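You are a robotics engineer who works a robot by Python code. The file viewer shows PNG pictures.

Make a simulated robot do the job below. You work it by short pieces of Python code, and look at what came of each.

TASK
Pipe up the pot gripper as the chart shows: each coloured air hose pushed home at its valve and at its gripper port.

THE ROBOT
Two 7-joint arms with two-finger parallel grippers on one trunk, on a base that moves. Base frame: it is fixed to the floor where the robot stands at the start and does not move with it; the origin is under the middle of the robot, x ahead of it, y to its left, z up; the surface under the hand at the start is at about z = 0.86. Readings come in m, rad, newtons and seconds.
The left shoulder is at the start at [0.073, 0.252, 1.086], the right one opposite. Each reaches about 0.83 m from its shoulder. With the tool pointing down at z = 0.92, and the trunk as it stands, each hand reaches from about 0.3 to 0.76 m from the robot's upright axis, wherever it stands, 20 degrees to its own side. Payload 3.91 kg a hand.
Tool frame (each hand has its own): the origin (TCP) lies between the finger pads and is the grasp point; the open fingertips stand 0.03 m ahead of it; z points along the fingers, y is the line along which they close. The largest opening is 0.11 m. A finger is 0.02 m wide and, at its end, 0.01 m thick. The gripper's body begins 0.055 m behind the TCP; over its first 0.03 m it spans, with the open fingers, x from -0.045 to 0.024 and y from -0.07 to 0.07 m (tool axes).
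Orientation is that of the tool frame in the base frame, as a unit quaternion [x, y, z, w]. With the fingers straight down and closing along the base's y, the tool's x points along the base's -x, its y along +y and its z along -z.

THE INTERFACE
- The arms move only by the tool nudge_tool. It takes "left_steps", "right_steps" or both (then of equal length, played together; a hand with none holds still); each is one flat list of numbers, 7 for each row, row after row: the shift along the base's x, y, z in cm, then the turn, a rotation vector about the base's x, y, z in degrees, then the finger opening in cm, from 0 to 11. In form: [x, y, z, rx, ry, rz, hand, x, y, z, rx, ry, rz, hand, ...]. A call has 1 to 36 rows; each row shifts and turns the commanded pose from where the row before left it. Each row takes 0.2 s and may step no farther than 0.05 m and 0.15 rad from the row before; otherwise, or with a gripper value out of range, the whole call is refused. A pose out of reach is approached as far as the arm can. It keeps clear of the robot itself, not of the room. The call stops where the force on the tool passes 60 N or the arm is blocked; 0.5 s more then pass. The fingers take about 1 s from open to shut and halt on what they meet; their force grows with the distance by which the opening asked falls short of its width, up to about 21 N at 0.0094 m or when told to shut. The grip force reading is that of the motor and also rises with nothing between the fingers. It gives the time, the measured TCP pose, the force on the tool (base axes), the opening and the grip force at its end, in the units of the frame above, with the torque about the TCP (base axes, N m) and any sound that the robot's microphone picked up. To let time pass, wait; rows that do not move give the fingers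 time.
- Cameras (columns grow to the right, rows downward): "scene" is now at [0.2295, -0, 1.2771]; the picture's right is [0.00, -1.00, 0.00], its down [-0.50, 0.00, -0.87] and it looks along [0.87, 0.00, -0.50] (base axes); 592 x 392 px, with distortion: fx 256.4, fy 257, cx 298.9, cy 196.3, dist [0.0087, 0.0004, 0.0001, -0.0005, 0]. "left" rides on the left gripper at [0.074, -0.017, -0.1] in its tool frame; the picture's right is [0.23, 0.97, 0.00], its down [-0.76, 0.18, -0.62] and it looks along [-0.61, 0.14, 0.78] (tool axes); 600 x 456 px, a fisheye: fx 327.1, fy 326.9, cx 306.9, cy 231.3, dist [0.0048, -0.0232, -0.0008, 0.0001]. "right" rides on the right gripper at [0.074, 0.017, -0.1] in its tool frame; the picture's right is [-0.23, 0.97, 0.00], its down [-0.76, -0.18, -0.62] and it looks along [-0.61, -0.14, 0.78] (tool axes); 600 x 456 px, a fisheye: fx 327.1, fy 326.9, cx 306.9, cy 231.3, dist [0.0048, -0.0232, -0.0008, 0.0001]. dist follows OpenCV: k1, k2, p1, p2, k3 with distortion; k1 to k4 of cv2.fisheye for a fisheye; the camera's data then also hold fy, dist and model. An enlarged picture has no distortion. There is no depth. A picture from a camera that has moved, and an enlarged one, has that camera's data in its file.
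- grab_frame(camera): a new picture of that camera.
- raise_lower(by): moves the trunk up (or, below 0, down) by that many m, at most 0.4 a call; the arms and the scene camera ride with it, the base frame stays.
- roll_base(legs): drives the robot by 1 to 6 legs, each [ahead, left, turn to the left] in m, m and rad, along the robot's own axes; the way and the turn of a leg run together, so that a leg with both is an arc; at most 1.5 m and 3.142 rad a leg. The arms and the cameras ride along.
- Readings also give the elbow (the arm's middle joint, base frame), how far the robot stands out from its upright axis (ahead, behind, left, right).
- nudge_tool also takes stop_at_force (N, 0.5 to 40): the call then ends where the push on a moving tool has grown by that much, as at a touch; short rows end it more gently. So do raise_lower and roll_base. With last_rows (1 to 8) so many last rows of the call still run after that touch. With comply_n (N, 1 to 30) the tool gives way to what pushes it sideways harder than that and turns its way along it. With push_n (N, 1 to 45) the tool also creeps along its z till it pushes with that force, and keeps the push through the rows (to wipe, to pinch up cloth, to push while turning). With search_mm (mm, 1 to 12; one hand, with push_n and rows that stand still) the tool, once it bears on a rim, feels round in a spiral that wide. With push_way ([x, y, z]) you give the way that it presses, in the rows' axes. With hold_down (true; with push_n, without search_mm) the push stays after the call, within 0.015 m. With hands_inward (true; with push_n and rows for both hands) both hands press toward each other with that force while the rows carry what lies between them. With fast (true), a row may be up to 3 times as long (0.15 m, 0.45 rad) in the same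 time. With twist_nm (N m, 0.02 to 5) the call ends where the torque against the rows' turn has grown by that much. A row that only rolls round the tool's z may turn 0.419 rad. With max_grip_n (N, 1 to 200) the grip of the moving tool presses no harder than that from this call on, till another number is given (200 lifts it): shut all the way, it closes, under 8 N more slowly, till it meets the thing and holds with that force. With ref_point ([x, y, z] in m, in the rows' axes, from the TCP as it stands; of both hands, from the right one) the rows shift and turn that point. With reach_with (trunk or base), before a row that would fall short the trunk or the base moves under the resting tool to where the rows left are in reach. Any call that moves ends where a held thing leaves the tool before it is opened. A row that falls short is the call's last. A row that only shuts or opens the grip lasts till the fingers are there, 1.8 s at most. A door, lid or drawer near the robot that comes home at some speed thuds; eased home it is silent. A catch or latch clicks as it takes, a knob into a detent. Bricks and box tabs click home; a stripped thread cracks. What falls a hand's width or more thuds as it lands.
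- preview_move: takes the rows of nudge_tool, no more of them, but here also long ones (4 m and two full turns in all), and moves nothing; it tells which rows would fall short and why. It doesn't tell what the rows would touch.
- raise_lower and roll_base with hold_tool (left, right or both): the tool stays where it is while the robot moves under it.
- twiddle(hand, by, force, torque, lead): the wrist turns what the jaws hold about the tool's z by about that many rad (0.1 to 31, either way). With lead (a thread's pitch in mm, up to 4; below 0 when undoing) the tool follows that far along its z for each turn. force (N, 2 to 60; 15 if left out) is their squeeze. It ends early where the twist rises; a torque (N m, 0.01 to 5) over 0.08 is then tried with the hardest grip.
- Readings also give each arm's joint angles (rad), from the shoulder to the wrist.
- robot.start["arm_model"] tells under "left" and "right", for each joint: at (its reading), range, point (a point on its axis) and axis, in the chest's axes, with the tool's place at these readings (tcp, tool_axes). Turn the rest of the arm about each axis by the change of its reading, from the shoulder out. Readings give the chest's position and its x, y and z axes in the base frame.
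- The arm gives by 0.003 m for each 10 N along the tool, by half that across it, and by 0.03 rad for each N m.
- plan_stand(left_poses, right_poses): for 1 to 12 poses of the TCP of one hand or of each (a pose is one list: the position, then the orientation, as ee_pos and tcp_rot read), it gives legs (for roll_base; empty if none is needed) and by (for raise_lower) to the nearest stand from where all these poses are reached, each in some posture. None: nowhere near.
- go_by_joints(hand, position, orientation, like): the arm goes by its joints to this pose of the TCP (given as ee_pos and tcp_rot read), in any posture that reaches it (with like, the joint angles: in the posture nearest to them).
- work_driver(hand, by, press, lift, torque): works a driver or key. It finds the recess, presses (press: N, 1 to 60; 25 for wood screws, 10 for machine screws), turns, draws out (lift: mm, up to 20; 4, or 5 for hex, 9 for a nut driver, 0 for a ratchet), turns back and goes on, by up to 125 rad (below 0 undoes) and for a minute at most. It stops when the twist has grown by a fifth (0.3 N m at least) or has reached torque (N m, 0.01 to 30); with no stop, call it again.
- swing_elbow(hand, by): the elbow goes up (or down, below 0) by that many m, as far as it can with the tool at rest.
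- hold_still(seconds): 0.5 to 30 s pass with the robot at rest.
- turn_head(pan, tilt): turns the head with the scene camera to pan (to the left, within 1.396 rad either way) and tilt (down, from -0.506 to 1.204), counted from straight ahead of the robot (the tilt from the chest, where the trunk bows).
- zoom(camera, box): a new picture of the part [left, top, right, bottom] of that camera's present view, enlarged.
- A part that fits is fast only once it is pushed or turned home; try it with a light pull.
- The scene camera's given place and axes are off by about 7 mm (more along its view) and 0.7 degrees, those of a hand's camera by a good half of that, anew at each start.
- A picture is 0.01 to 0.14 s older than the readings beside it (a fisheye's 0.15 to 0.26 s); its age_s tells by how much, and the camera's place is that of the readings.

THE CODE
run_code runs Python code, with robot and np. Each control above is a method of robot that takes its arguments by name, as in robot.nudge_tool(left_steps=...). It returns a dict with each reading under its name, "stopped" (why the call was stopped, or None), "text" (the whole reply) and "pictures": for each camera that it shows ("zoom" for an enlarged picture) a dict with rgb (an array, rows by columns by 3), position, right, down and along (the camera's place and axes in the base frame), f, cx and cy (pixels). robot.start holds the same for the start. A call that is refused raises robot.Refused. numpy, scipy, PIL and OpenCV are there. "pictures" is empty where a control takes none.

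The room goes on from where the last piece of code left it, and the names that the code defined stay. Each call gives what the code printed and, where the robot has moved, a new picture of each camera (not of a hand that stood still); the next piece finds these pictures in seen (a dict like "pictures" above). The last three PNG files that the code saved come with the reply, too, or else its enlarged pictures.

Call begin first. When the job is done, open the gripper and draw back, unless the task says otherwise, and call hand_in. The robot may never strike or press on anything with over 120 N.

Request:
begin()

```text
The code runs in /workdir/runs/start0.
time_s: 0.0
left_ee_pos: [0.3103, 0.1935, 1.1824]
left_tcp_rot: [-0.001, 1.0, -0.001, 0.0]
left_wrist_force: [-0.1, -0.4, -0.4]
left_ft_torque: [0.01, 0.01, 0.01]
left_grip_width: 0.1098
left_finger_force: 0.0
left_joint angles: [2.639, 0.771, -1.157, 2.079, 2.354, -1.991, 1.569]
left_elbow: [0.2886, 0.4675, 1.2305]
right_ee_pos: [0.363, -0.0444, 1.2222]
right_tcp_rot: [0.002, 1.0, 0.0, 0.0]
right_wrist_force: [0.9, 0.0, 0.7]
right_ft_torque: [0.01, 0.01, 0.01]
right_grip_width: 0.1102
right_finger_force: 0.0
right_joint angles: [2.651, 0.276, -1.178, 1.632, -0.951, 2.011, -1.534]
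right_elbow: [0.3483, -0.3148, 1.2655]
trunk travel left (down, up): [-0.35, 0.164]
robot x, y, heading: [0.0006, -0.0018, -0.001]
stands out: [0.432, 0.306, 0.538, 0.386]
chest position: [0.0566, 0.0002, 1.0968]
chest axes: [[0.8595, 0.0, -0.5112], [0.0, 1.0, 0.0], [0.5112, 0.0, 0.8595]]
head pan, tilt: [0.0, 0.52]
at 0 s; pictures: scene, right, left
```

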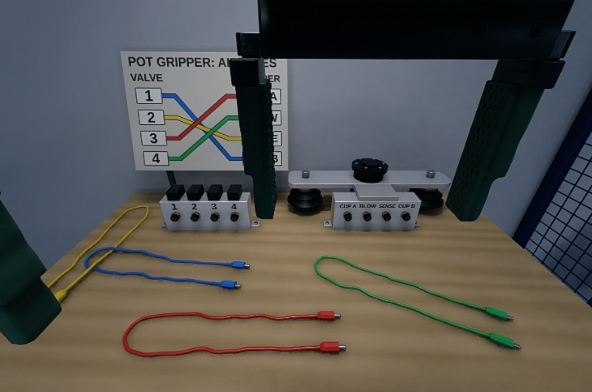

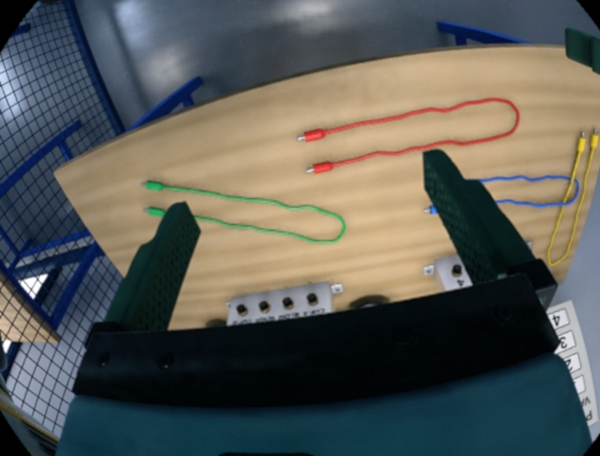

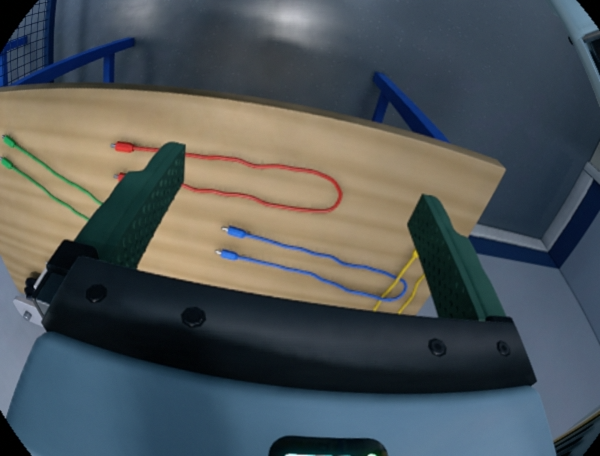

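```python
print(robot.start.keys())
for k,v in robot.start['pictures'].items():
    print(k,{a:b for a,b in v.items() if a!='rgb'})
print(robot.start['arm_model'])
z=robot.zoom(camera='scene',box=[110,40,300,240])
z=robot.zoom(camera='scene',box=[280,140,460,240])
print({a:b for a,b in z['pictures']['zoom'].items() if a!='rgb'}, z['pictures']['zoom']['rgb'].shape)
```

```text
dict_keys(['stopped', 'text', 'time_s', 'left_ee_pos', 'left_tcp_rot', 'left_wrist_force', 'left_ft_torque', 'left_grip_width', 'left_finger_force', 'left_joint angles', 'left_elbow', 'right_ee_pos', 'right_tcp_rot', 'right_wrist_force', 'right_ft_torque', 'right_grip_width', 'right_finger_force', 'right_joint angles', 'right_elbow', 'trunk travel left (down, up)', 'robot x, y, heading', 'stands out', 'chest position', 'chest axes', 'head pan, tilt', 'pictures', 'arm_model'])
scene {'position': array([ 0.2295, -0.    ,  1.2771]), 'right': array([ 0., -1.,  0.]), 'down': array([-0.4971,  0.    , -0.8677]), 'along': array([ 0.8677,  0.    , -0.4971]), 'f': 256.4, 'cx': 298.9, 'cy': 196.3, 'fy': 257.0, 'dist': array([ 0.0087,  0.0004,  0.0001, -0.0005,  0.    ]), 'model': 'radial', 'age_s': 0.119}
right {'position': array([ 0.2888, -0.0267,  1.3215]), 'right': array([0.2296, 0.9733, 0.0012]), 'down': array([ 0.762 , -0.1805,  0.6219]), 'along': array([ 0.6056, -0.1419, -0.7831]), 'f': 327.1, 'cx': 306.9, 'cy': 231.3, 'fy': 326.9, 'dist': array([ 0.0048, -0.0232, -0.0008,  0.0001]), 'model': 'fisheye', 'age_s': 0.188}
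left {'position': array([0.2374, 0.1753, 1.2822]), 'right': array([-0.2279,  0.9737, -0.0014]), 'down': array([0.761 , 0.179 , 0.6236]), 'along': array([ 0.6075,  0.1411, -0.7818]), 'f': 327.1, 'cx': 306.9, 'cy': 231.3, 'fy': 326.9, 'dist': array([ 0.0048, -0.0232, -0.0008,  0.0001]), 'model': 'fisheye', 'age_s': 0.176}
{'left': {'at': [2.63946, 0.77231, -1.15646, 2.07886, 2.3541, -1.99142, 1.5694], 'range': [[-1.15192, 2.96706], [-0.40143, 2.56563], [-2.56563, 2.56563], [0.03491, 2.51327], [-2.86234, 2.86234], [-2.00713, 2.00713], [-3.00197, 3.00197]], 'point': [[0.02, 0.182, 0.0], [0.02, 0.252, 0.0], [0.0544, 0.3217, 0.0627], [0.1334, 0.4645, 0.2316], [0.1214, 0.3836, 0.2937], [0.078, 0.193, 0.3675], [0.1062, 0.1929, 0.3202]], 'axis': [[0.0, -1.0, 0.0], [-0.8766, 0.0, 0.4813], [-0.3448, -0.6977, -0.6279], [0.9376, -0.2883, -0.1944], [0.2074, 0.9124, -0.353], [-0.8594, -0.0025, -0.5114], [-0.5114, 0.0011, 0.8594]], 'slides': [False, False, False, False, False, False, False], 'tcp': [0.1752, 0.1928, 0.2042], 'tool_axes': [[-0.8594, -0.001, -0.5114], [-0.0003, 1.0, -0.0015], [0.5114, -0.0011, -0.8594]]}, 'right': {'at': [2.65185, 0.27576, -1.17862, 1.63136, -0.9519, 2.00992, -1.5338], 'range': [[-1.15192, 2.96706], [-0.40143, 2.56563], [-2.56563, 2.56563], [0.03491, 2.51327], [-2.86234, 2.86234], [-2.00713, 2.00713], [-3.00197, 3.00197]], 'point': [[0.02, -0.182, 0.0], [0.02, -0.252, 0.0], [0.0652, -0.2792, 0.0848], [0.1641, -0.3159, 0.2946], [0.1531, -0.2336, 0.3552], [0.1017, -0.0448, 0.4282], [0.1299, -0.0447, 0.381]], 'axis': [[0.0, -1.0, 0.0], [0.8824, 0.0, -0.4705], [0.4527, -0.2722, 0.8491], [-0.8644, -0.3677, 0.3429], [-0.2459, 0.904, 0.3497], [-0.8588, -0.0358, -0.5111], [0.5114, 0.0013, -0.8593]], 'slides': [False, False, False, False, False, False, False], 'tcp':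 [0.1989, -0.0445, 0.2649], 'tool_axes': [[-0.8593, 0.0011, -0.5114], [0.0003, 1.0, 0.0016], [0.5114, 0.0013, -0.8593]]}}
{'position': array([ 0.2295, -0.    ,  1.2771]), 'right': array([ 0., -1.,  0.]), 'down': array([-0.4971,  0.    , -0.8677]), 'along': array([ 0.8677,  0.    , -0.4971]), 'f': 844.9, 'cx': 62.3, 'cy': 216.8, 'age_s': 0.119} (393, 592, 3)
at 0 s; pictures: 002_zoom.png, 003_zoom.png
```

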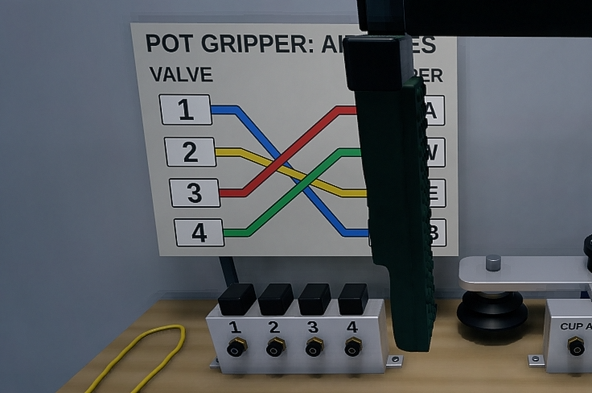

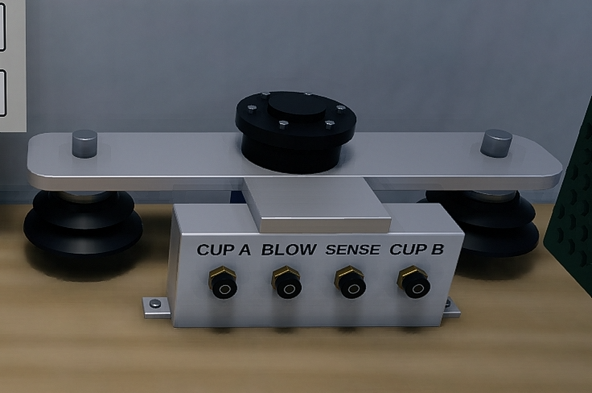

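```python
import cv2
from scipy.spatial.transform import Rotation as Rot
from PIL import Image
S={'last':robot.start}
def upd(r):
    S['last']={**S['last'],**r}; return r
def pose(h):
    r=S['last']; return np.array(r[h+'_ee_pos']), Rot.from_quat(r[h+'_tcp_rot'])
def brief(r,h=None):
    for hh in ([h] if h else ['left','right']):
        if hh+'_ee_pos' in r:
            print(hh,'pos',r[hh+'_ee_pos'],'q',r[hh+'_tcp_rot'],'F',r[hh+'_wrist_force'],'T',r[hh+'_ft_torque'],'w',r[hh+'_grip_width'],'g',r[hh+'_finger_force'])
    print('t',r.get('time_s'),'stopped',r['stopped'], {k:v for k,v in r.items() if 'sound' in k or 'heard' in k})
def ray(c,uv):
    u,v=uv
    fy=c.get('fy',c['f'])
    K=np.array([[c['f'],0,c['cx']],[0,fy,c['cy']],[0,0,1.]])
    m=c.get('model')
    if m=='fisheye':
        p=cv2.fisheye.undistortPoints(np.array([[[u,v]]],float),K,np.array(c['dist'],float))[0,0]
    elif m=='radial':
        p=cv2.undistortPoints(np.array([[[u,v]]],float),K,np.array(c['dist'],float))[0,0]
    else:
        p=np.array([(u-c['cx'])/c['f'],(v-c['cy'])/fy])
    d=p[0]*c['right']+p[1]*c['down']+c['along']
    return np.array(c['position']),d/np.linalg.norm(d)
def onz(c,uv,z):
    o,d=ray(c,uv); return o+d*(z-o[2])/d[2]
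def onx(c,uv,x):
    o,d=ray(c,uv); return o+d*(x-o[0])/d[0]
def proj(c,P):
    P=np.array(P,float)-c['position']
    q=np.array([P@c['right'],P@c['down'],P@c['along']])
    fy=c.get('fy',c['f'])
    K=np.array([[c['f'],0,c['cx']],[0,fy,c['cy']],[0,0,1.]])
    m=c.get('model')
    if m=='fisheye':
        return cv2.fisheye.projectPoints(q.reshape(1,1,3),np.zeros(3),np.zeros(3),K,np.array(c['dist'],float))[0][0,0]
    if m=='radial':
        return cv2.projectPoints(q.reshape(1,1,3),np.zeros(3),np.zeros(3),K,np.array(c['dist'],float))[0][0,0]
    return np.array([c['cx']+c['f']*q[0]/q[2],c['cy']+fy*q[1]/q[2]])
def tri(obs):
    A=np.zeros((3,3));b=np.zeros(3)
    rs=[ray(c,uv) for c,uv in obs]
    for o,d in rs:
        M=np.eye(3)-np.outer(d,d);A+=M;b+=M@o
    P=np.linalg.solve(A,b)
    return P,[float(np.linalg.norm(np.cross(P-o,d))) for o,d in rs]
G={'left':11,'right':11}
def rows_to(h,p=None,R=None,g=None,step=0.04,rstep=0.13,minrows=1):
    p0,R0=pose(h)
    p=p0 if p is None else np.array(p,float); R=R0 if R is None else R
    g=G[h] if g is None else g
    dp=p-p0; rv=(R*R0.inv()).as_rotvec()
    n=int(max(minrows,np.ceil(np.linalg.norm(dp)/step),np.ceil(np.linalg.norm(rv)/rstep)))
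    return [list(dp/n*100)+list(np.degrees(rv)/n)+[g] for _ in range(n)]
def flat(rows): return [float(x) for r in rows for x in r]
def move(h,p=None,R=None,g=None,step=0.04,rstep=0.13,minrows=1,quiet=False,**kw):
    rows=rows_to(h,p,R,g,step,rstep,minrows)
    if g is not None: G[h]=g
    r=None
    for i in range(0,len(rows),36):
        r=upd(robot.nudge_tool(**{h+'_steps':flat(rows[i:i+36])},**kw))
        if r['stopped']: break
    if not quiet: brief(r,h)
    return r
def save(c,name,scale=1):
    im=Image.fromarray(np.asarray(c['rgb'] if isinstance(c,dict) else c).astype(np.uint8))
    if scale!=1: im=im.resize((int(im.width*scale),int(im.height*scale)),Image.BICUBIC)
    im.save(name)
def zoom(cam,box):
    return robot.zoom(camera=cam,box=[int(round(x)) for x in box])['pictures']['zoom']
def grab(cam):
    return robot.grab_frame(camera=cam)['pictures'][cam]
P0=robot.start['pictures']
r=move('right',[0.40,-0.30,1.20])
r=move('left',[0.38,0.36,1.18])
print(r['text'])
```

```text
right pos [0.4008, -0.2974, 1.1995] q [0.001, 1.0, 0.0, 0.0] F [0.2, 0.0, 0.4] T [-0.02, -0.01, -0.04] w 0.1102 g 0.1
t 2.0 stopped None {}
left pos [0.365, 0.3193, 1.1793] q [0.0, 1.0, -0.002, -0.001] F [-0.7, 0.5, -0.1] T [0.01, -0.03, -0.04] w 0.1098 g 0.1
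t 3.3 stopped None {}
time_s: 3.3
left_ee_pos: [0.365, 0.3193, 1.1793]
left_tcp_rot: [0.0, 1.0, -0.002, -0.001]
left_wrist_force: [-0.7, 0.5, -0.1]
left_ft_torque: [0.01, -0.03, -0.04]
left_grip_width: 0.1098
left_finger_force: 0.1
left_joint angles: [2.958, 1.086, -1.669, 1.943, 2.218, -2.012, 0.988]
left_elbow: [0.1925, 0.5313, 1.2213]
left hand out of reach, approached as far as the arm can: row 4 (row 4: joint 1, 6 at its end (1 is at the shoulder); short by 0.007 m and 0.0 rad)
right_ee_pos: [0.4005, -0.299, 1.1989]
right_tcp_rot: [0.002, 1.0, 0.0, 0.0]
right_wrist_force: [0.3, -0.2, -0.1]
right_ft_torque: [0.04, 0.02, 0.02]
right_grip_width: 0.1102
right_finger_force: 0.2
right_joint angles: [2.923, 0.951, -1.66, 1.784, -0.949, 2.012, -2.185]
right_elbow: [0.2233, -0.5058, 1.2425]
left joints allow a turn about the tool's z of: [3.84, -1.92]
trunk travel left (down, up): [-0.35, 0.164]
robot x, y, heading: [0.0006, -0.0018, -0.001]
stands out: [0.452, 0.306, 0.602, 0.576]
chest position: [0.0569, -0.0001, 1.0966]
chest axes: [[0.8592, 0.0001, -0.5116], [0.0, 1.0, 0.0003], [0.5116, -0.0002, 0.8592]]
head pan, tilt: [0.0, 0.52]
at 3 s; pictures: scene, right, left
```

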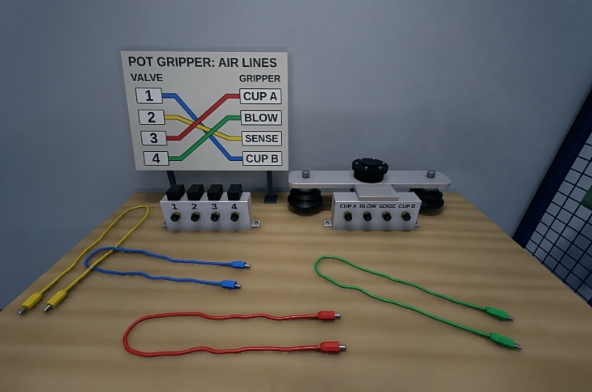

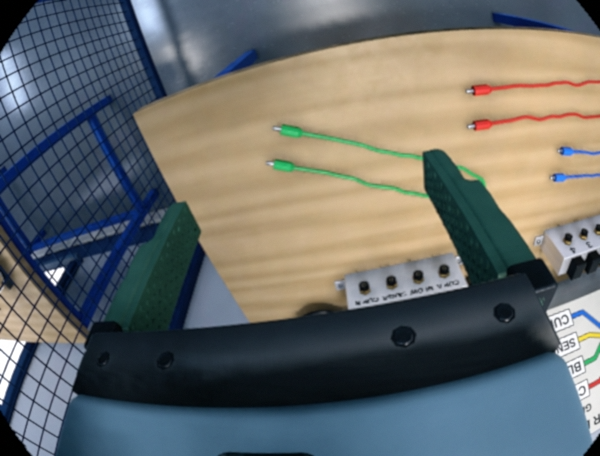

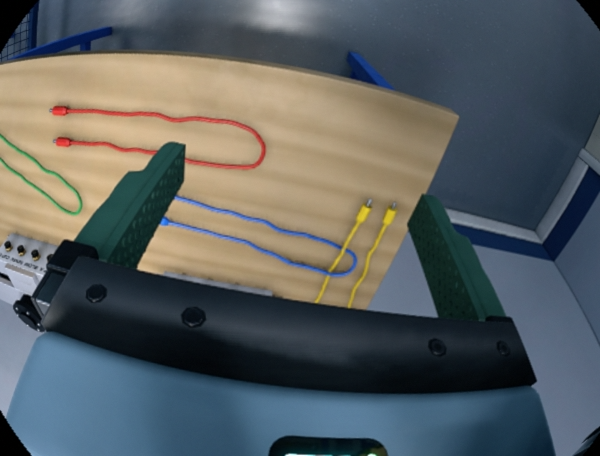

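```python
P1=dict(seen)
a=zoom('scene',[115,45,295,175]); save(a,'a.png',1.5)
zv=zoom('scene',[155,175,265,245]); save(zv,'b.png',1.5)
zg=zoom('scene',[320,175,430,245]); save(zg,'c.png',1.5)
sc=P1['scene']
for n,uv in dict(red1=(328,315),red2=(332,347),blue1=(238,265),blue2=(230,285),g1=(497,314),g2=(503,341),y1=(30,302),y2=(55,299),vb1=(162,230),vb2=(250,229),gb1=(333,230),gb2=(415,230)).items():
    print(n,onz(sc,uv,0.865).round(3))
```

```text
red1 [ 0.523 -0.052  0.865]
red2 [ 0.466 -0.053  0.865]
blue1 [0.645 0.134 0.865]
blue2 [0.59  0.138 0.865]
g1 [ 0.526 -0.355  0.865]
g2 [ 0.477 -0.332  0.865]
y1 [0.553 0.502 0.865]
y2 [0.559 0.461 0.865]
vb1 [0.771 0.359 0.865]
vb2 [0.775 0.129 0.865]
gb1 [ 0.771 -0.09   0.865]
gb2 [ 0.771 -0.305  0.865]
at 3 s; pictures: a.png, b.png, c.png
```

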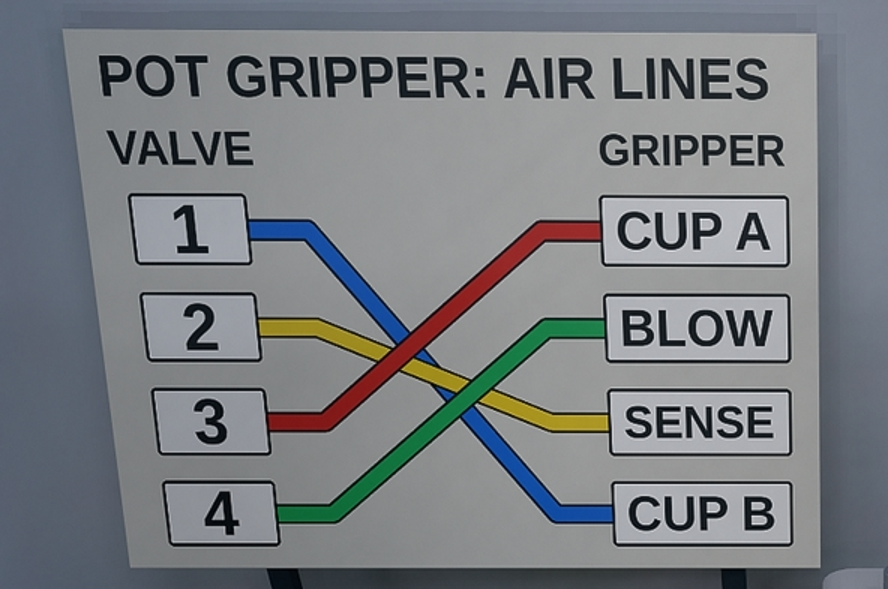

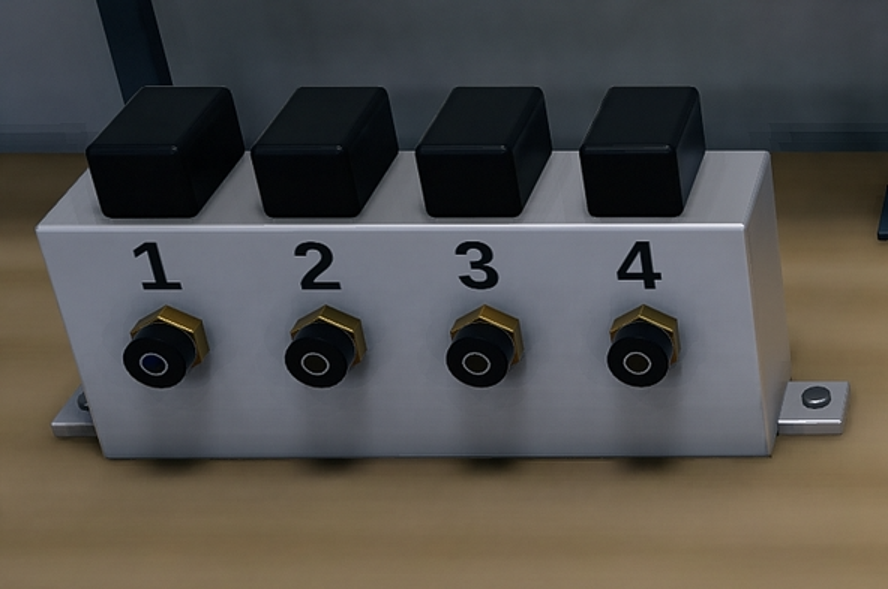

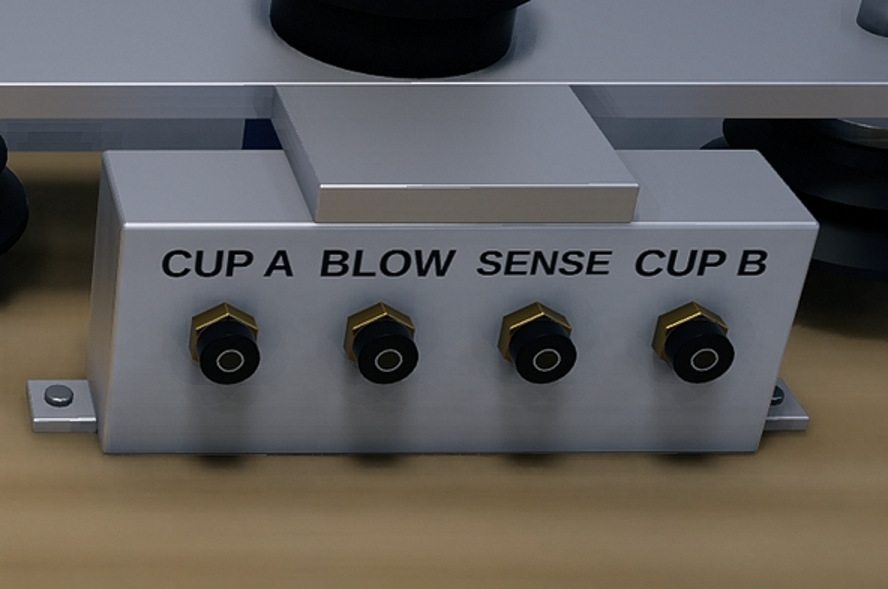

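```python
zr=zoom('scene',[290,295,385,365]); save(zr,'a.png',1.5)
zb=zoom('scene',[190,240,285,305]); save(zb,'b.png',1.5)
zy=zoom('scene',[5,200,165,325]); save(zy,'c.png',1.5)
```

```text
at 3 s; pictures: a.png, b.png, c.png
```

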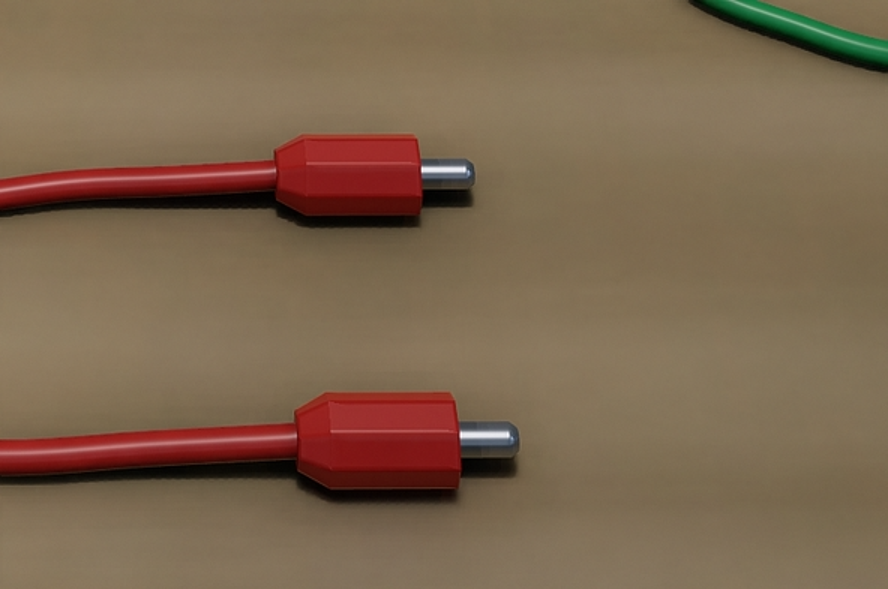

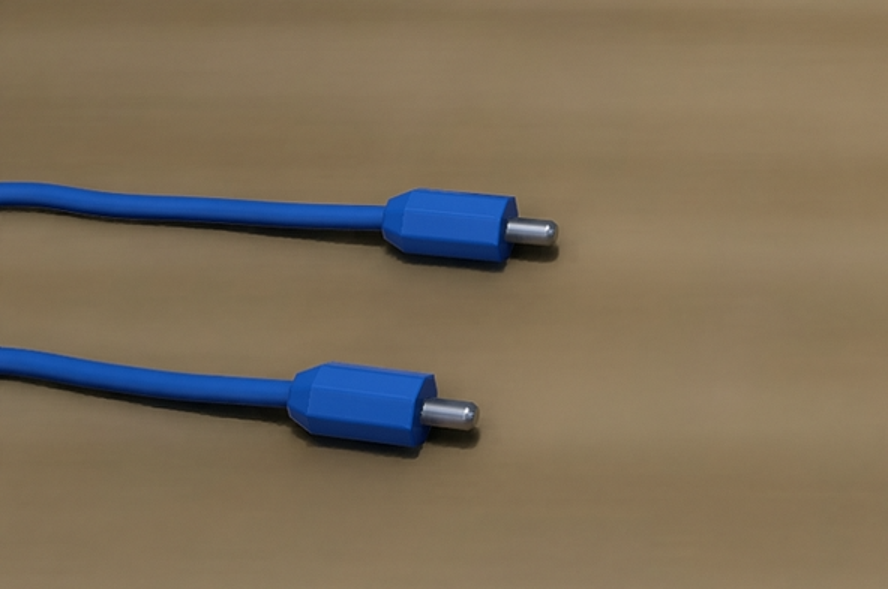

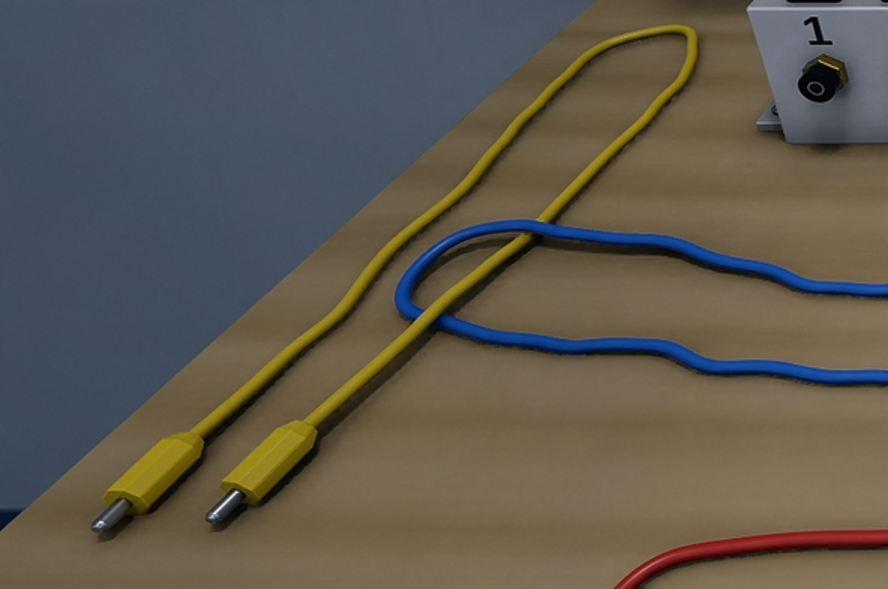

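```python
sc=P1['scene']; rc=P1['right']; lc=P1['left']
# ports from scene zoom + right cam
zgp=[(229,359),(391,359),(547,359),(703,359)]
rp=[(444,272),(418,277),(391,282),(364,287)]
for a,b in zip(zgp,rp):
    print(tri([(zg,(a[0]/1.5,a[1]/1.5)),(rc,b)]))
print('red',tri([(sc,(326,315)),(rc,(482,125)),(lc,(64,142))]))
print('red',tri([(sc,(330,347)),(rc,(481,90)),(lc,(61,110))]))
for uv in [(134,115),(300,60),(480,30)]: print(onz(rc,uv,0.86).round(3))
for uv in [(458,116),(200,57),(365,305)]: print(onz(lc,uv,0.86).round(3))
r=upd(robot.turn_head(pan=0,tilt=1.2))
print(r['text'])
```

```text
(array([ 0.78447247, -0.1280329 ,  0.89898441]), [0.004643138440235277, 0.00464313844023536])
(array([ 0.7824689 , -0.17961136,  0.90018377]), [0.004509916894938717, 0.0045099168949387595])
(array([ 0.78468089, -0.23074583,  0.89826108]), [0.004201646626944398, 0.004201646626944345])
(array([ 0.78612572, -0.28172674,  0.8972954 ]), [0.0042550116081155, 0.004255011608115581])
red (array([ 0.52317189, -0.05191187,  0.8634498 ]), [0.003175004478843893, 0.0021324041740181775, 0.002512863627259225])
red (array([ 0.46676395, -0.05279344,  0.86243347]), [0.0028711081626599127, 0.0019697398738391177, 0.0025711930035522755])
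[ 0.39  -0.563  0.86 ]
[ 0.388 -0.305  0.86 ]
[ 0.377 -0.048  0.86 ]
[0.365 0.536 0.86 ]
[0.371 0.18  0.86 ]
[0.776 0.536 0.86 ]
time_s: 4.7
left_ee_pos: [0.365, 0.3196, 1.1795]
left_tcp_rot: [-0.001, 1.0, -0.001, 0.0]
left_wrist_force: [0.8, -0.8, -1.7]
left_ft_torque: [0.0, 0.05, 0.02]
left_grip_width: 0.1098
left_finger_force: 0.0
left_joint angles: [2.957, 1.084, -1.667, 1.941, 2.217, -2.012, 0.99]
left_elbow: [0.1948, 0.5329, 1.2211]
right_ee_pos: [0.4002, -0.2987, 1.1991]
right_tcp_rot: [0.002, 1.0, 0.0, 0.0]
right_wrist_force: [-0.2, 1.1, -0.4]
right_ft_torque: [-0.02, 0.01, 0.01]
right_grip_width: 0.1102
right_finger_force: 0.1
right_joint angles: [2.923, 0.951, -1.658, 1.784, -0.949, 2.012, -2.185]
right_elbow: [0.2249, -0.5066, 1.2439]
trunk travel left (down, up): [-0.35, 0.164]
robot x, y, heading: [0.0006, -0.0018, -0.001]
stands out: [0.452, 0.306, 0.602, 0.576]
chest position: [0.0566, 0.0002, 1.0966]
chest axes: [[0.8593, 0.0, -0.5114], [0.0, 1.0, 0.0], [0.5114, 0.0, 0.8593]]
head pan, tilt: [0.0, 1.199]
at 5 s; pictures: scene
```

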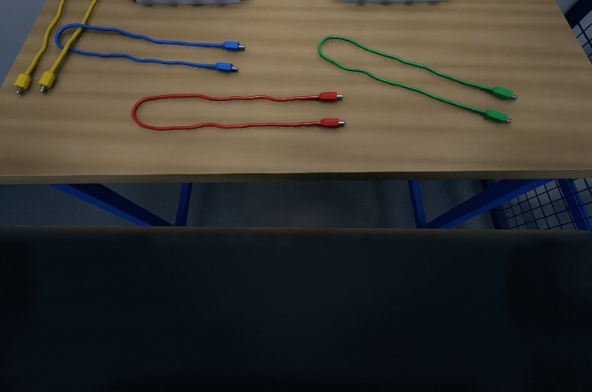

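```python
r=upd(robot.turn_head(pan=0,tilt=0.62))
RD=Rot.from_quat([0,1,0,0])
def Rt(yaw=0,tilt=0):
    # yaw: direction (deg) of the plug tip from +x ; tilt: fingers lean toward plug tip
    return Rot.from_euler('z',yaw,degrees=True)*Rot.from_euler('y',-tilt,degrees=True)*RD
print(Rt(0,15).as_matrix().round(2))
def PP(p,R): return [float(x) for x in list(p)+list(R.as_quat())]
for t in (0,15):
    print(t,'R', robot.plan_stand(right_poses=[PP([0.76,-0.28,0.92],Rt(0,t)),PP([0.76,-0.13,0.92],Rt(0,t))])['text'])
    print(t,'L', robot.plan_stand(left_poses=[PP([0.76,0.32,0.92],Rt(0,t)),PP([0.76,0.17,0.92],Rt(0,t))])['text'])
for n,(c,uv) in dict(vtopfront=(zv,(480,226)),vbot=(zv,(480,457)),solfront=(zv,(465,148)),gtop=(zg,(460,223)),gplate=(zg,(470,185)),gbot=(zg,(470,452))).items():
    print(n,onx(c,(uv[0]/1.5,uv[1]/1.5),0.785).round(3))
```

```text
[[-0.97  0.    0.26]
 [ 0.    1.    0.  ]
 [-0.26  0.   -0.97]]
0 R legs: [[0.225, 0.0, 0.0]]
by: 0.0
0 L legs: [[0.225, 0.0, 0.0]]
by: 0.0
15 R legs: [[0.15, 0.0, 0.0]]
by: 0.0
15 L legs: [[0.15, 0.0, 0.0]]
by: 0.0
vtopfront [0.785 0.212 0.943]
vbot [0.785 0.227 0.854]
solfront [0.785 0.212 0.971]
gtop [ 0.785 -0.197  0.945]
gplate [ 0.785 -0.198  0.958]
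gbot [ 0.785 -0.214  0.856]
at 6 s; pictures: scene
```

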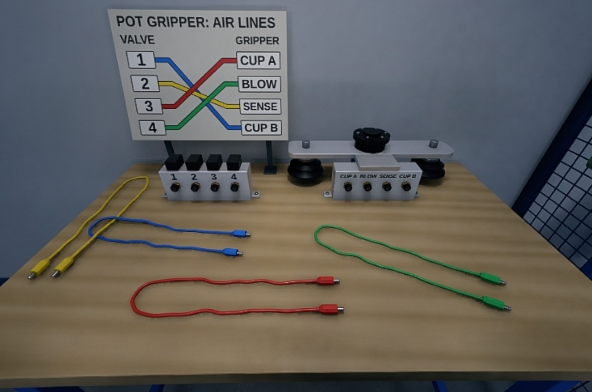

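```python
rows=rows_to('right',[0.40,-0.33,1.12],Rt(120,0))
print(robot.preview_move(right_steps=flat(rows))['text'])
```

```text
right hand would fall short: row 8, 9, 10, 11, 12, 13, 14, 15, 16, 17 (row 8: joint 6, 7 at its end (1 is at the shoulder); short by 0.005 m and 0.122 rad; another posture of the arm reaches the last pose; with reach_with the robot looks for a place from which the rows are in reach)
at 6 s; pictures: scene
```

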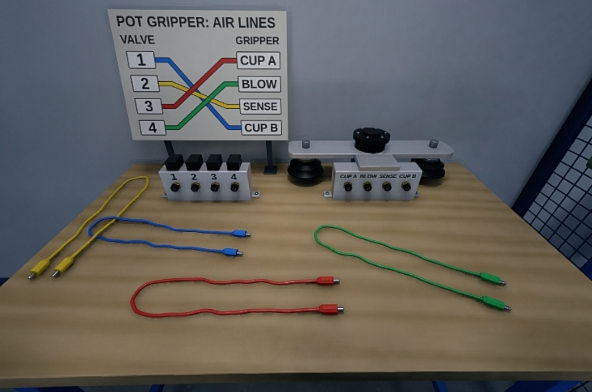

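```python
rows=rows_to('left',[0.38,0.30,1.10],Rt(-130,0))
t=robot.preview_move(left_steps=flat(rows))['text'];print(t)
if 'short' not in t:
    r=move('left',[0.38,0.30,1.10],Rt(-130,0)); print(r['text'])
```

```text
every row is in reach
left pos [0.3786, 0.2985, 1.0998] q [0.907, 0.421, -0.001, -0.002] F [-0.1, -0.3, 0.6] T [0.0, 0.0, 0.0] w 0.1098 g 0.1
t 10.3 stopped None {}
time_s: 10.3
left_ee_pos: [0.3786, 0.2985, 1.0998]
left_tcp_rot: [0.907, 0.421, -0.001, -0.002]
left_wrist_force: [-0.1, -0.3, 0.6]
left_ft_torque: [0.0, 0.0, 0.0]
left_grip_width: 0.1098
left_finger_force: 0.1
left_joint angles: [2.608, 1.112, -1.461, 2.1, 2.068, -1.927, -1.183]
left_elbow: [0.2266, 0.5384, 1.1699]
right_ee_pos: [0.4002, -0.2987, 1.1992]
right_tcp_rot: [0.002, 1.0, 0.0, 0.0]
right_wrist_force: [-0.2, -0.2, 0.4]
right_ft_torque: [-0.02, -0.03, -0.01]
right_grip_width: 0.1102
right_finger_force: 0.0
right_joint angles: [2.925, 0.949, -1.658, 1.782, -0.948, 2.014, -2.185]
right_elbow: [0.2249, -0.5066, 1.2439]
left joints allow a turn about the tool's z of: [1.745, -4.189]
trunk travel left (down, up): [-0.35, 0.164]
robot x, y, heading: [0.0006, -0.0018, -0.001]
stands out: [0.452, 0.306, 0.606, 0.575]
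chest position: [0.0568, 0.0003, 1.0954]
chest axes: [[0.8589, 0.0, -0.5122], [0.0, 1.0, 0.0], [0.5122, 0.0, 0.8589]]
head pan, tilt: [0.0, 0.621]
at 10 s; pictures: scene, left
```

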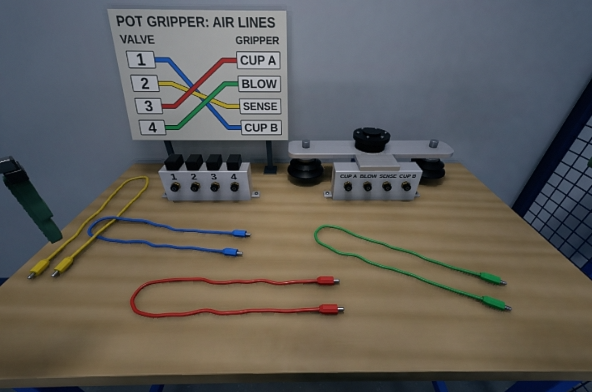

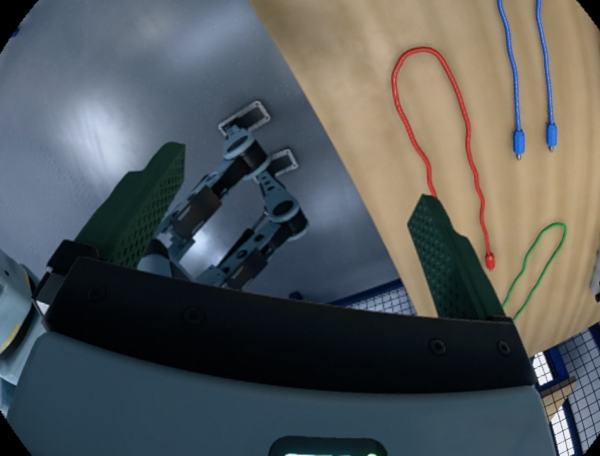

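```python
lb=seen['left']
sc2=grab('scene')
# hose lengths from the scene picture
def plen(c,pts,z=0.862):
    P=np.array([onz(c,p,z) for p in pts]); return np.linalg.norm(np.diff(P,axis=0),axis=1).sum().round(3)
print('blue',plen(P1['scene'],[(232,264),(200,263),(170,260),(150,254),(115,248),(95,252),(86,263),(100,271),(120,274),(140,274),(155,279),(190,281),(222,284)]))
print('red',plen(P1['scene'],[(318,315),(280,317),(240,316),(215,318),(190,314),(150,316),(130,325),(124,340),(130,351),(150,355),(200,349),(225,352),(260,350),(321,347)]))
print('green',plen(P1['scene'],[(486,309),(440,295),(410,283),(380,275),(350,264),(328,257),(316,266),(320,275),(345,286),(365,290),(400,305),(440,320),(490,336)]))
print('yellow',plen(P1['scene'],[(38,293),(70,266),(100,236),(125,211),(145,205),(148,213),(125,237),(100,259),(64,291)]))
r=move('left',[0.40,0.28,1.10],Rt(0,0))
r=upd(robot.roll_base(legs=[[0.17,0,0]],stop_at_force=15)); print(r['text'])
```

```text
blue 0.702
red 0.69
green 0.681
yellow 0.677
left pos [0.4002, 0.2817, 1.1005] q [-0.002, 1.0, 0.004, 0.002] F [0.4, -0.2, 0.1] T [-0.01, 0.01, 0.0] w 0.1098 g 0.1
t 14.3 stopped None {}
time_s: 18.2
left_ee_pos: [0.5731, 0.2833, 1.0992]
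left_tcp_rot: [-0.002, 1.0, 0.003, 0.001]
left_wrist_force: [0.0, -1.2, -0.9]
left_ft_torque: [-0.03, -0.01, 0.01]
left_grip_width: 0.1098
left_finger_force: 0.0
left_joint angles: [2.763, 1.035, -1.682, 2.04, 2.073, -1.822, 1.052]
left_elbow: [0.4028, 0.5267, 1.2022]
right_ee_pos: [0.5751, -0.2976, 1.1999]
right_tcp_rot: [-0.001, 1.0, 0.0, 0.0]
right_wrist_force: [0.7, -0.3, -0.2]
right_ft_torque: [0.0, 0.02, 0.01]
right_grip_width: 0.1102
right_finger_force: 0.0
right_joint angles: [2.925, 0.949, -1.658, 1.78, -0.948, 2.016, -2.185]
right_elbow: [0.3973, -0.5023, 1.2431]
trunk travel left (down, up): [-0.349, 0.166]
robot x, y, heading: [0.1734, 0.0019, 0.006]
stands out: [0.453, 0.306, 0.592, 0.575]
chest position: [0.2304, 0.0002, 1.0942]
chest axes: [[0.8583, 0.0026, -0.5132], [-0.003, 1.0, 0.0], [0.5132, 0.0016, 0.8583]]
head pan, tilt: [0.0, 0.621]
at 18 s; pictures: scene, right, left
```

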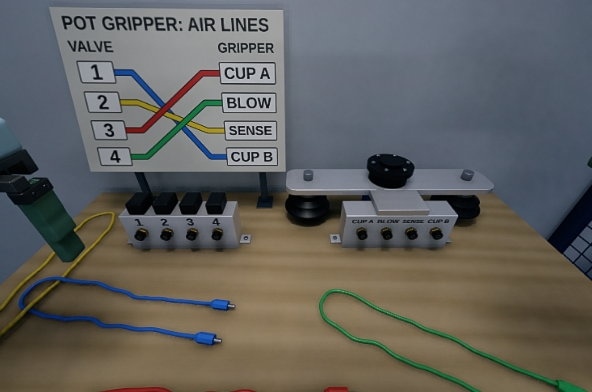

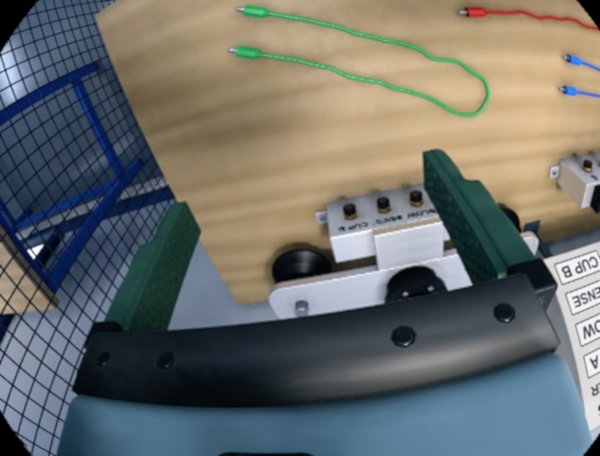

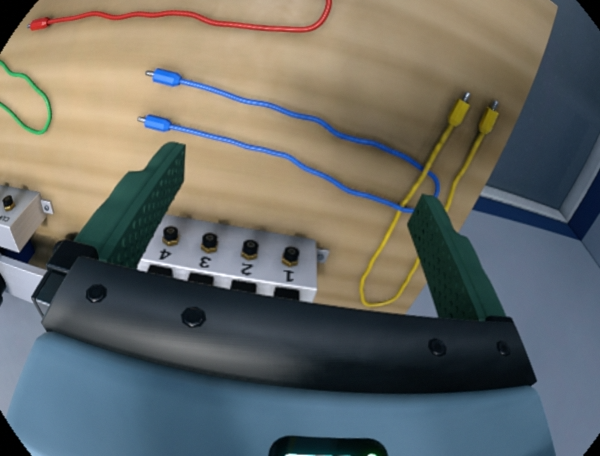

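```python
r=move('left',[0.68,0.25,0.98],Rt(0,0))
print(r['left_joint angles'])
c=grab('left')
VP=[np.array([0.765,y,0.90]) for y in (0.32,0.27,0.22,0.17)]
print([proj(c,p).round() for p in VP])
u=proj(c,(VP[1]+VP[2])/2)
z=zoom('left',[u[0]-150,u[1]-100,u[0]+150,u[1]+100]); save(z,'a.png',1.5)
print({a:b for a,b in z.items() if a!='rgb'})
```

```text
left pos [0.68, 0.2511, 0.9801] q [0.001, 1.0, 0.0, -0.002] F [0.0, 0.5, 0.0] T [0.02, -0.04, -0.01] w 0.1098 g 0.1
t 19.6 stopped None {}
[2.471, 0.838, -1.792, 1.808, 1.817, -1.566, 0.935]
[array([371., 263.]), array([308., 252.]), array([241., 241.]), array([176., 229.])]
{'position': array([0.6074, 0.2323, 1.0796]), 'right': array([-0.2245,  0.9745,  0.0015]), 'down': array([0.7644, 0.1752, 0.6204]), 'along': array([ 0.6043,  0.1405, -0.7842]), 'f': 570.8, 'cx': 374.1, 'cy': 265.4, 'age_s': 0.186}
at 20 s; pictures: scene, left, a.png
```

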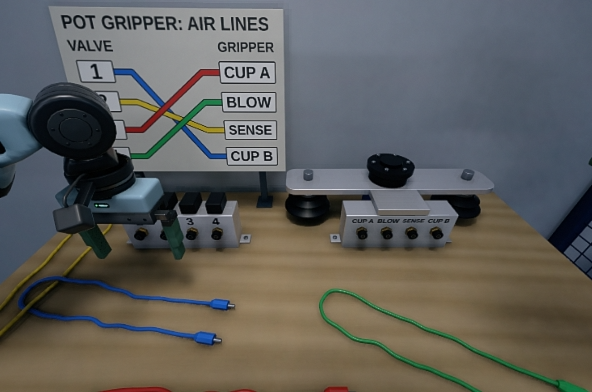

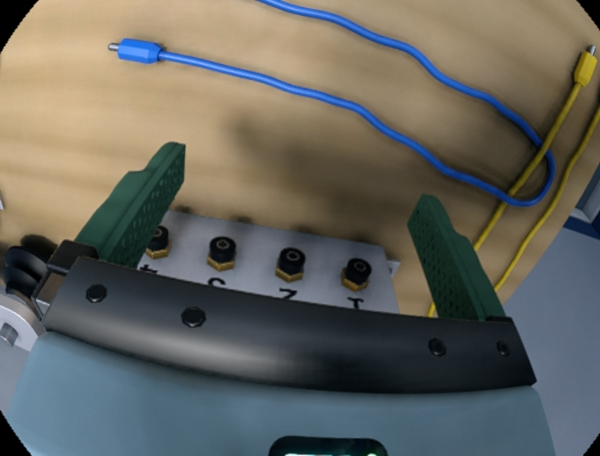

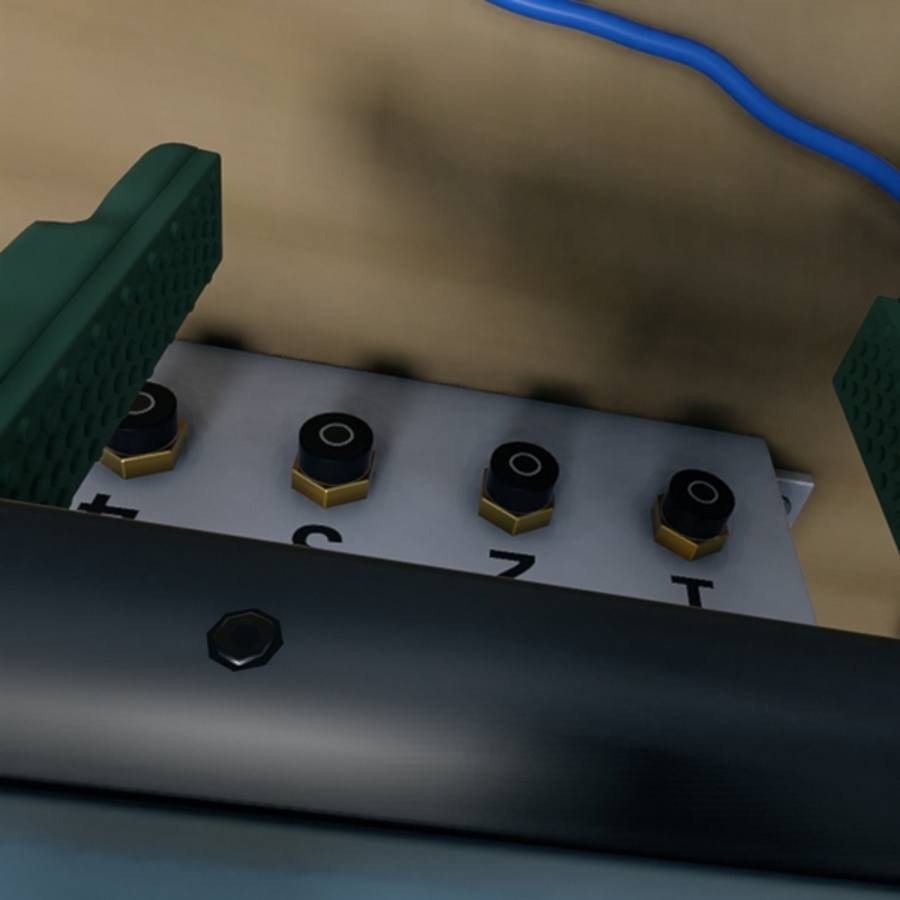

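```python
def rectify(c,P,e1,e2,half=0.02,res=0.0001):
    n=int(2*half/res)+1
    s=(np.arange(n)-n//2)*res
    A,B=np.meshgrid(s,s)
    W=np.array(P)[None,None]+A[...,None]*np.array(e1)+B[...,None]*np.array(e2)-c['position']
    q=np.stack([W@c['right'],W@c['down'],W@c['along']],-1)
    u=c['cx']+c['f']*q[...,0]/q[...,2]; v=c['cy']+c['f']*q[...,1]/q[...,2]
    return cv2.remap(np.asarray(c['rgb']).astype(np.uint8),u.astype(np.float32),v.astype(np.float32),cv2.INTER_CUBIC)
def findring(c,P,half=0.022,radii=np.arange(34,48,1.0)):
    e1=np.array([0,-1.,0]);e2=np.array([0,0,-1.])
    im=rectify(c,P,e1,e2,half); g=im.astype(np.float32).mean(2)
    best=None
    yy,xx=np.mgrid[-85:86,-85:86]; rr=np.hypot(xx,yy)
    for R in radii:
        T=np.exp(-((rr-R)/4.5)**2).astype(np.float32)
        M=(rr<R*1.85).astype(np.float32)
        res=cv2.matchTemplate(g,T,cv2.TM_CCOEFF_NORMED,mask=M)
        res[~np.isfinite(res)]=0
        _,mx,_,loc=cv2.minMaxLoc(res)
        if best is None or mx>best[0]: best=(mx,R,loc)
    mx,R,loc=best
    a=(loc[0]+85-g.shape[1]//2)*1e-4;b=(loc[1]+85-g.shape[0]//2)*1e-4
    Q=np.array(P)+a*e1+b*e2
    cv2.circle(im,(loc[0]+85,loc[1]+85),2,(255,0,0),-1)
    return Q,mx,R,im
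def zoomat(cam,c,P,halfpx):
    u=proj(c,P); H,W=c['rgb'].shape[:2]
    b=[max(0,u[0]-halfpx),max(0,u[1]-halfpx),min(W,u[0]+halfpx),min(H,u[1]+halfpx)]
    if b[2]-b[0]<20 or b[3]-b[1]<20: return None
    return zoom(cam,b)
OBS={'left':[],'right':[],'scene':[]}
def observe(cam,ids,half=0.022,halfpx=50,thr=0.6,store=True):
    upd(robot.hold_still(seconds=0.5))
    c=grab(cam); ims=[]
    for i in ids:
        z=zoomat(cam,c,PORT[i],halfpx)
        if z is None: continue
        Q,mx,R,im=findring(z,PORT[i],half)
        ims.append(cv2.resize(im,(220,220)))
        print(i,Q.round(4),round(mx,2),R,end=' | ')
        if mx>thr and store:
            d=Q-z['position']
            OBS[cam].append(dict(id=i,pos=z['position'].copy(),Rc=np.stack([z['right'],z['down'],z['along']],1),n=np.array([d@z['right'],d@z['down']])/(d@z['along']),R=R,dist=np.linalg.norm(d),view=S['last']['time_s']))
    print()
    return np.hstack(ims+[np.zeros((220,220,3),np.uint8)]*(4-len(ims))) if len(ims)<=4 else np.hstack(ims)
PORT={f'v{i+1}':np.array([0.768,0.31-0.05*i,0.90]) for i in range(4)}
PORT.update({f'g{i+1}':np.array([0.768,-0.125-0.05*i,0.90]) for i in range(4)})
VI=['v1','v2','v3','v4'];GI=['g1','g2','g3','g4']
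im=observe('left',VI); save(im,'a.png')
```

```text
v1 [0.768  0.3158 0.9007] 0.94 41.0 | v2 [0.768  0.2624 0.9017] 0.95 41.0 | v3 [0.768  0.2097 0.9026] 0.95 40.0 | v4 [0.768  0.1578 0.9035] 0.81 40.0 |
at 20 s; pictures: scene, a.png
```

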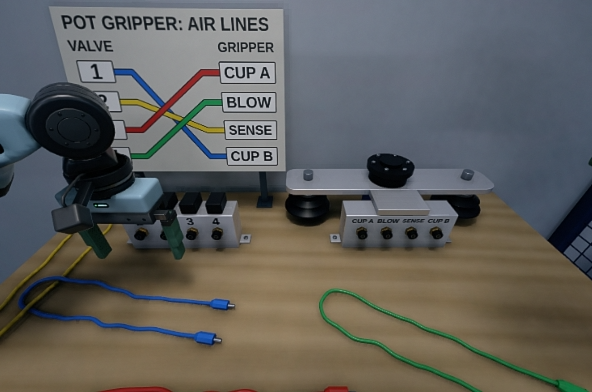

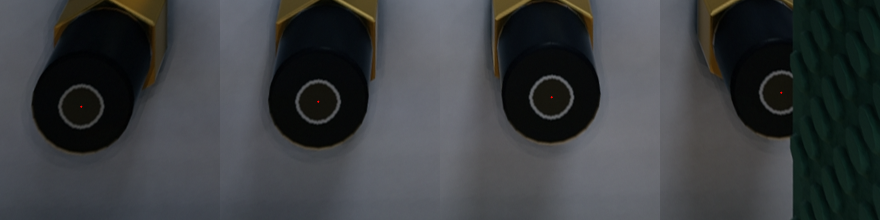

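```python
for i,y in zip(VI,(0.3158,0.2624,0.2097,0.1578)): PORT[i]=np.array([0.768,y,0.902])
def Rx(a): return Rot.from_euler('x',a,degrees=True)
views=[([0.70,0.24,0.94],Rt(0,0)),([0.62,0.24,0.95],Rt(0,15)),([0.68,0.16,0.95],Rt(35,5)),([0.68,0.32,0.95],Rt(-35,5)),([0.70,0.24,1.02],Rt(0,-5)),([0.68,0.22,0.96],Rx(20)*Rt(0,10)),([0.68,0.26,0.96],Rx(-20)*Rt(0,10)),([0.68,0.24,0.98],Rt(0,30))]
ims=[]
for p,R in views:
    t=robot.preview_move(left_steps=flat(rows_to('left',p,R)))['text']
    if 'short' in t: print('skip',p,t); continue
    r=move('left',p,R,quiet=True)
    if r['stopped']: print(r['text']); break
    ims.append(observe('left',VI,thr=0.75))
save(np.vstack(ims),'a.png',0.7)
```

```text
v1 [0.768  0.3153 0.9038] 0.94 41.0 | v2 [0.768  0.2617 0.9045] 0.93 41.0 | v3 [0.768  0.2088 0.9052] 0.94 40.0 | v4 [0.768  0.1566 0.9059] 0.82 40.0 | 
v1 [0.768  0.3138 0.9076] 0.96 40.0 | v2 [0.768  0.2618 0.9078] 0.95 40.0 | v3 [0.768  0.21   0.9079] 0.94 40.0 | v4 [0.768  0.1586 0.9081] 0.95 39.0 | 
v1 [0.768  0.3289 0.9148] 0.2 39.0 | v2 [0.768  0.269  0.8903] 0.23 34.0 | v3 [0.768  0.2148 0.9063] 0.94 40.0 | v4 [0.768  0.1623 0.9072] 0.94 40.0 | 
v1 [0.768  0.3074 0.9031] 0.95 41.0 | v2 [0.768  0.2548 0.9036] 0.95 40.0 | v3 [0.768  0.2079 0.8889] 0.22 34.0 | v4 [0.768  0.1491 0.9117] 0.22 34.0 | 
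v1 [0.768  0.3176 0.8939] 0.93 42.0 | v2 [0.768  0.2634 0.8953] 0.94 41.0 | v3 [0.768  0.2099 0.8965] 0.95 41.0 | v4 [0.768  0.157  0.8977] 0.96 41.0 | 
v1 [0.768  0.3177 0.9045] 0.96 41.0 | v2 [0.768  0.2643 0.9051] 0.95 41.0 | v3 [0.768  0.2116 0.9058] 0.95 40.0 | v4 [0.768  0.1595 0.9063] 0.95 40.0 | 
v1 [0.768  0.3129 0.9044] 0.95 41.0 | v2 [0.768  0.2601 0.9049] 0.95 40.0 | v3 [0.768  0.2077 0.9053] 0.96 40.0 | v4 [0.768  0.1561 0.9058] 0.92 40.0 | 
v1 [0.768  0.3146 0.9053] 0.96 41.0 | v2 [0.768  0.2618 0.9057] 0.95 40.0 | v3 [0.768  0.2094 0.9061] 0.96 40.0 | v4 [0.768  0.1577 0.9064] 0.69 39.0 |
at 35 s; pictures: scene, left, a.png
```

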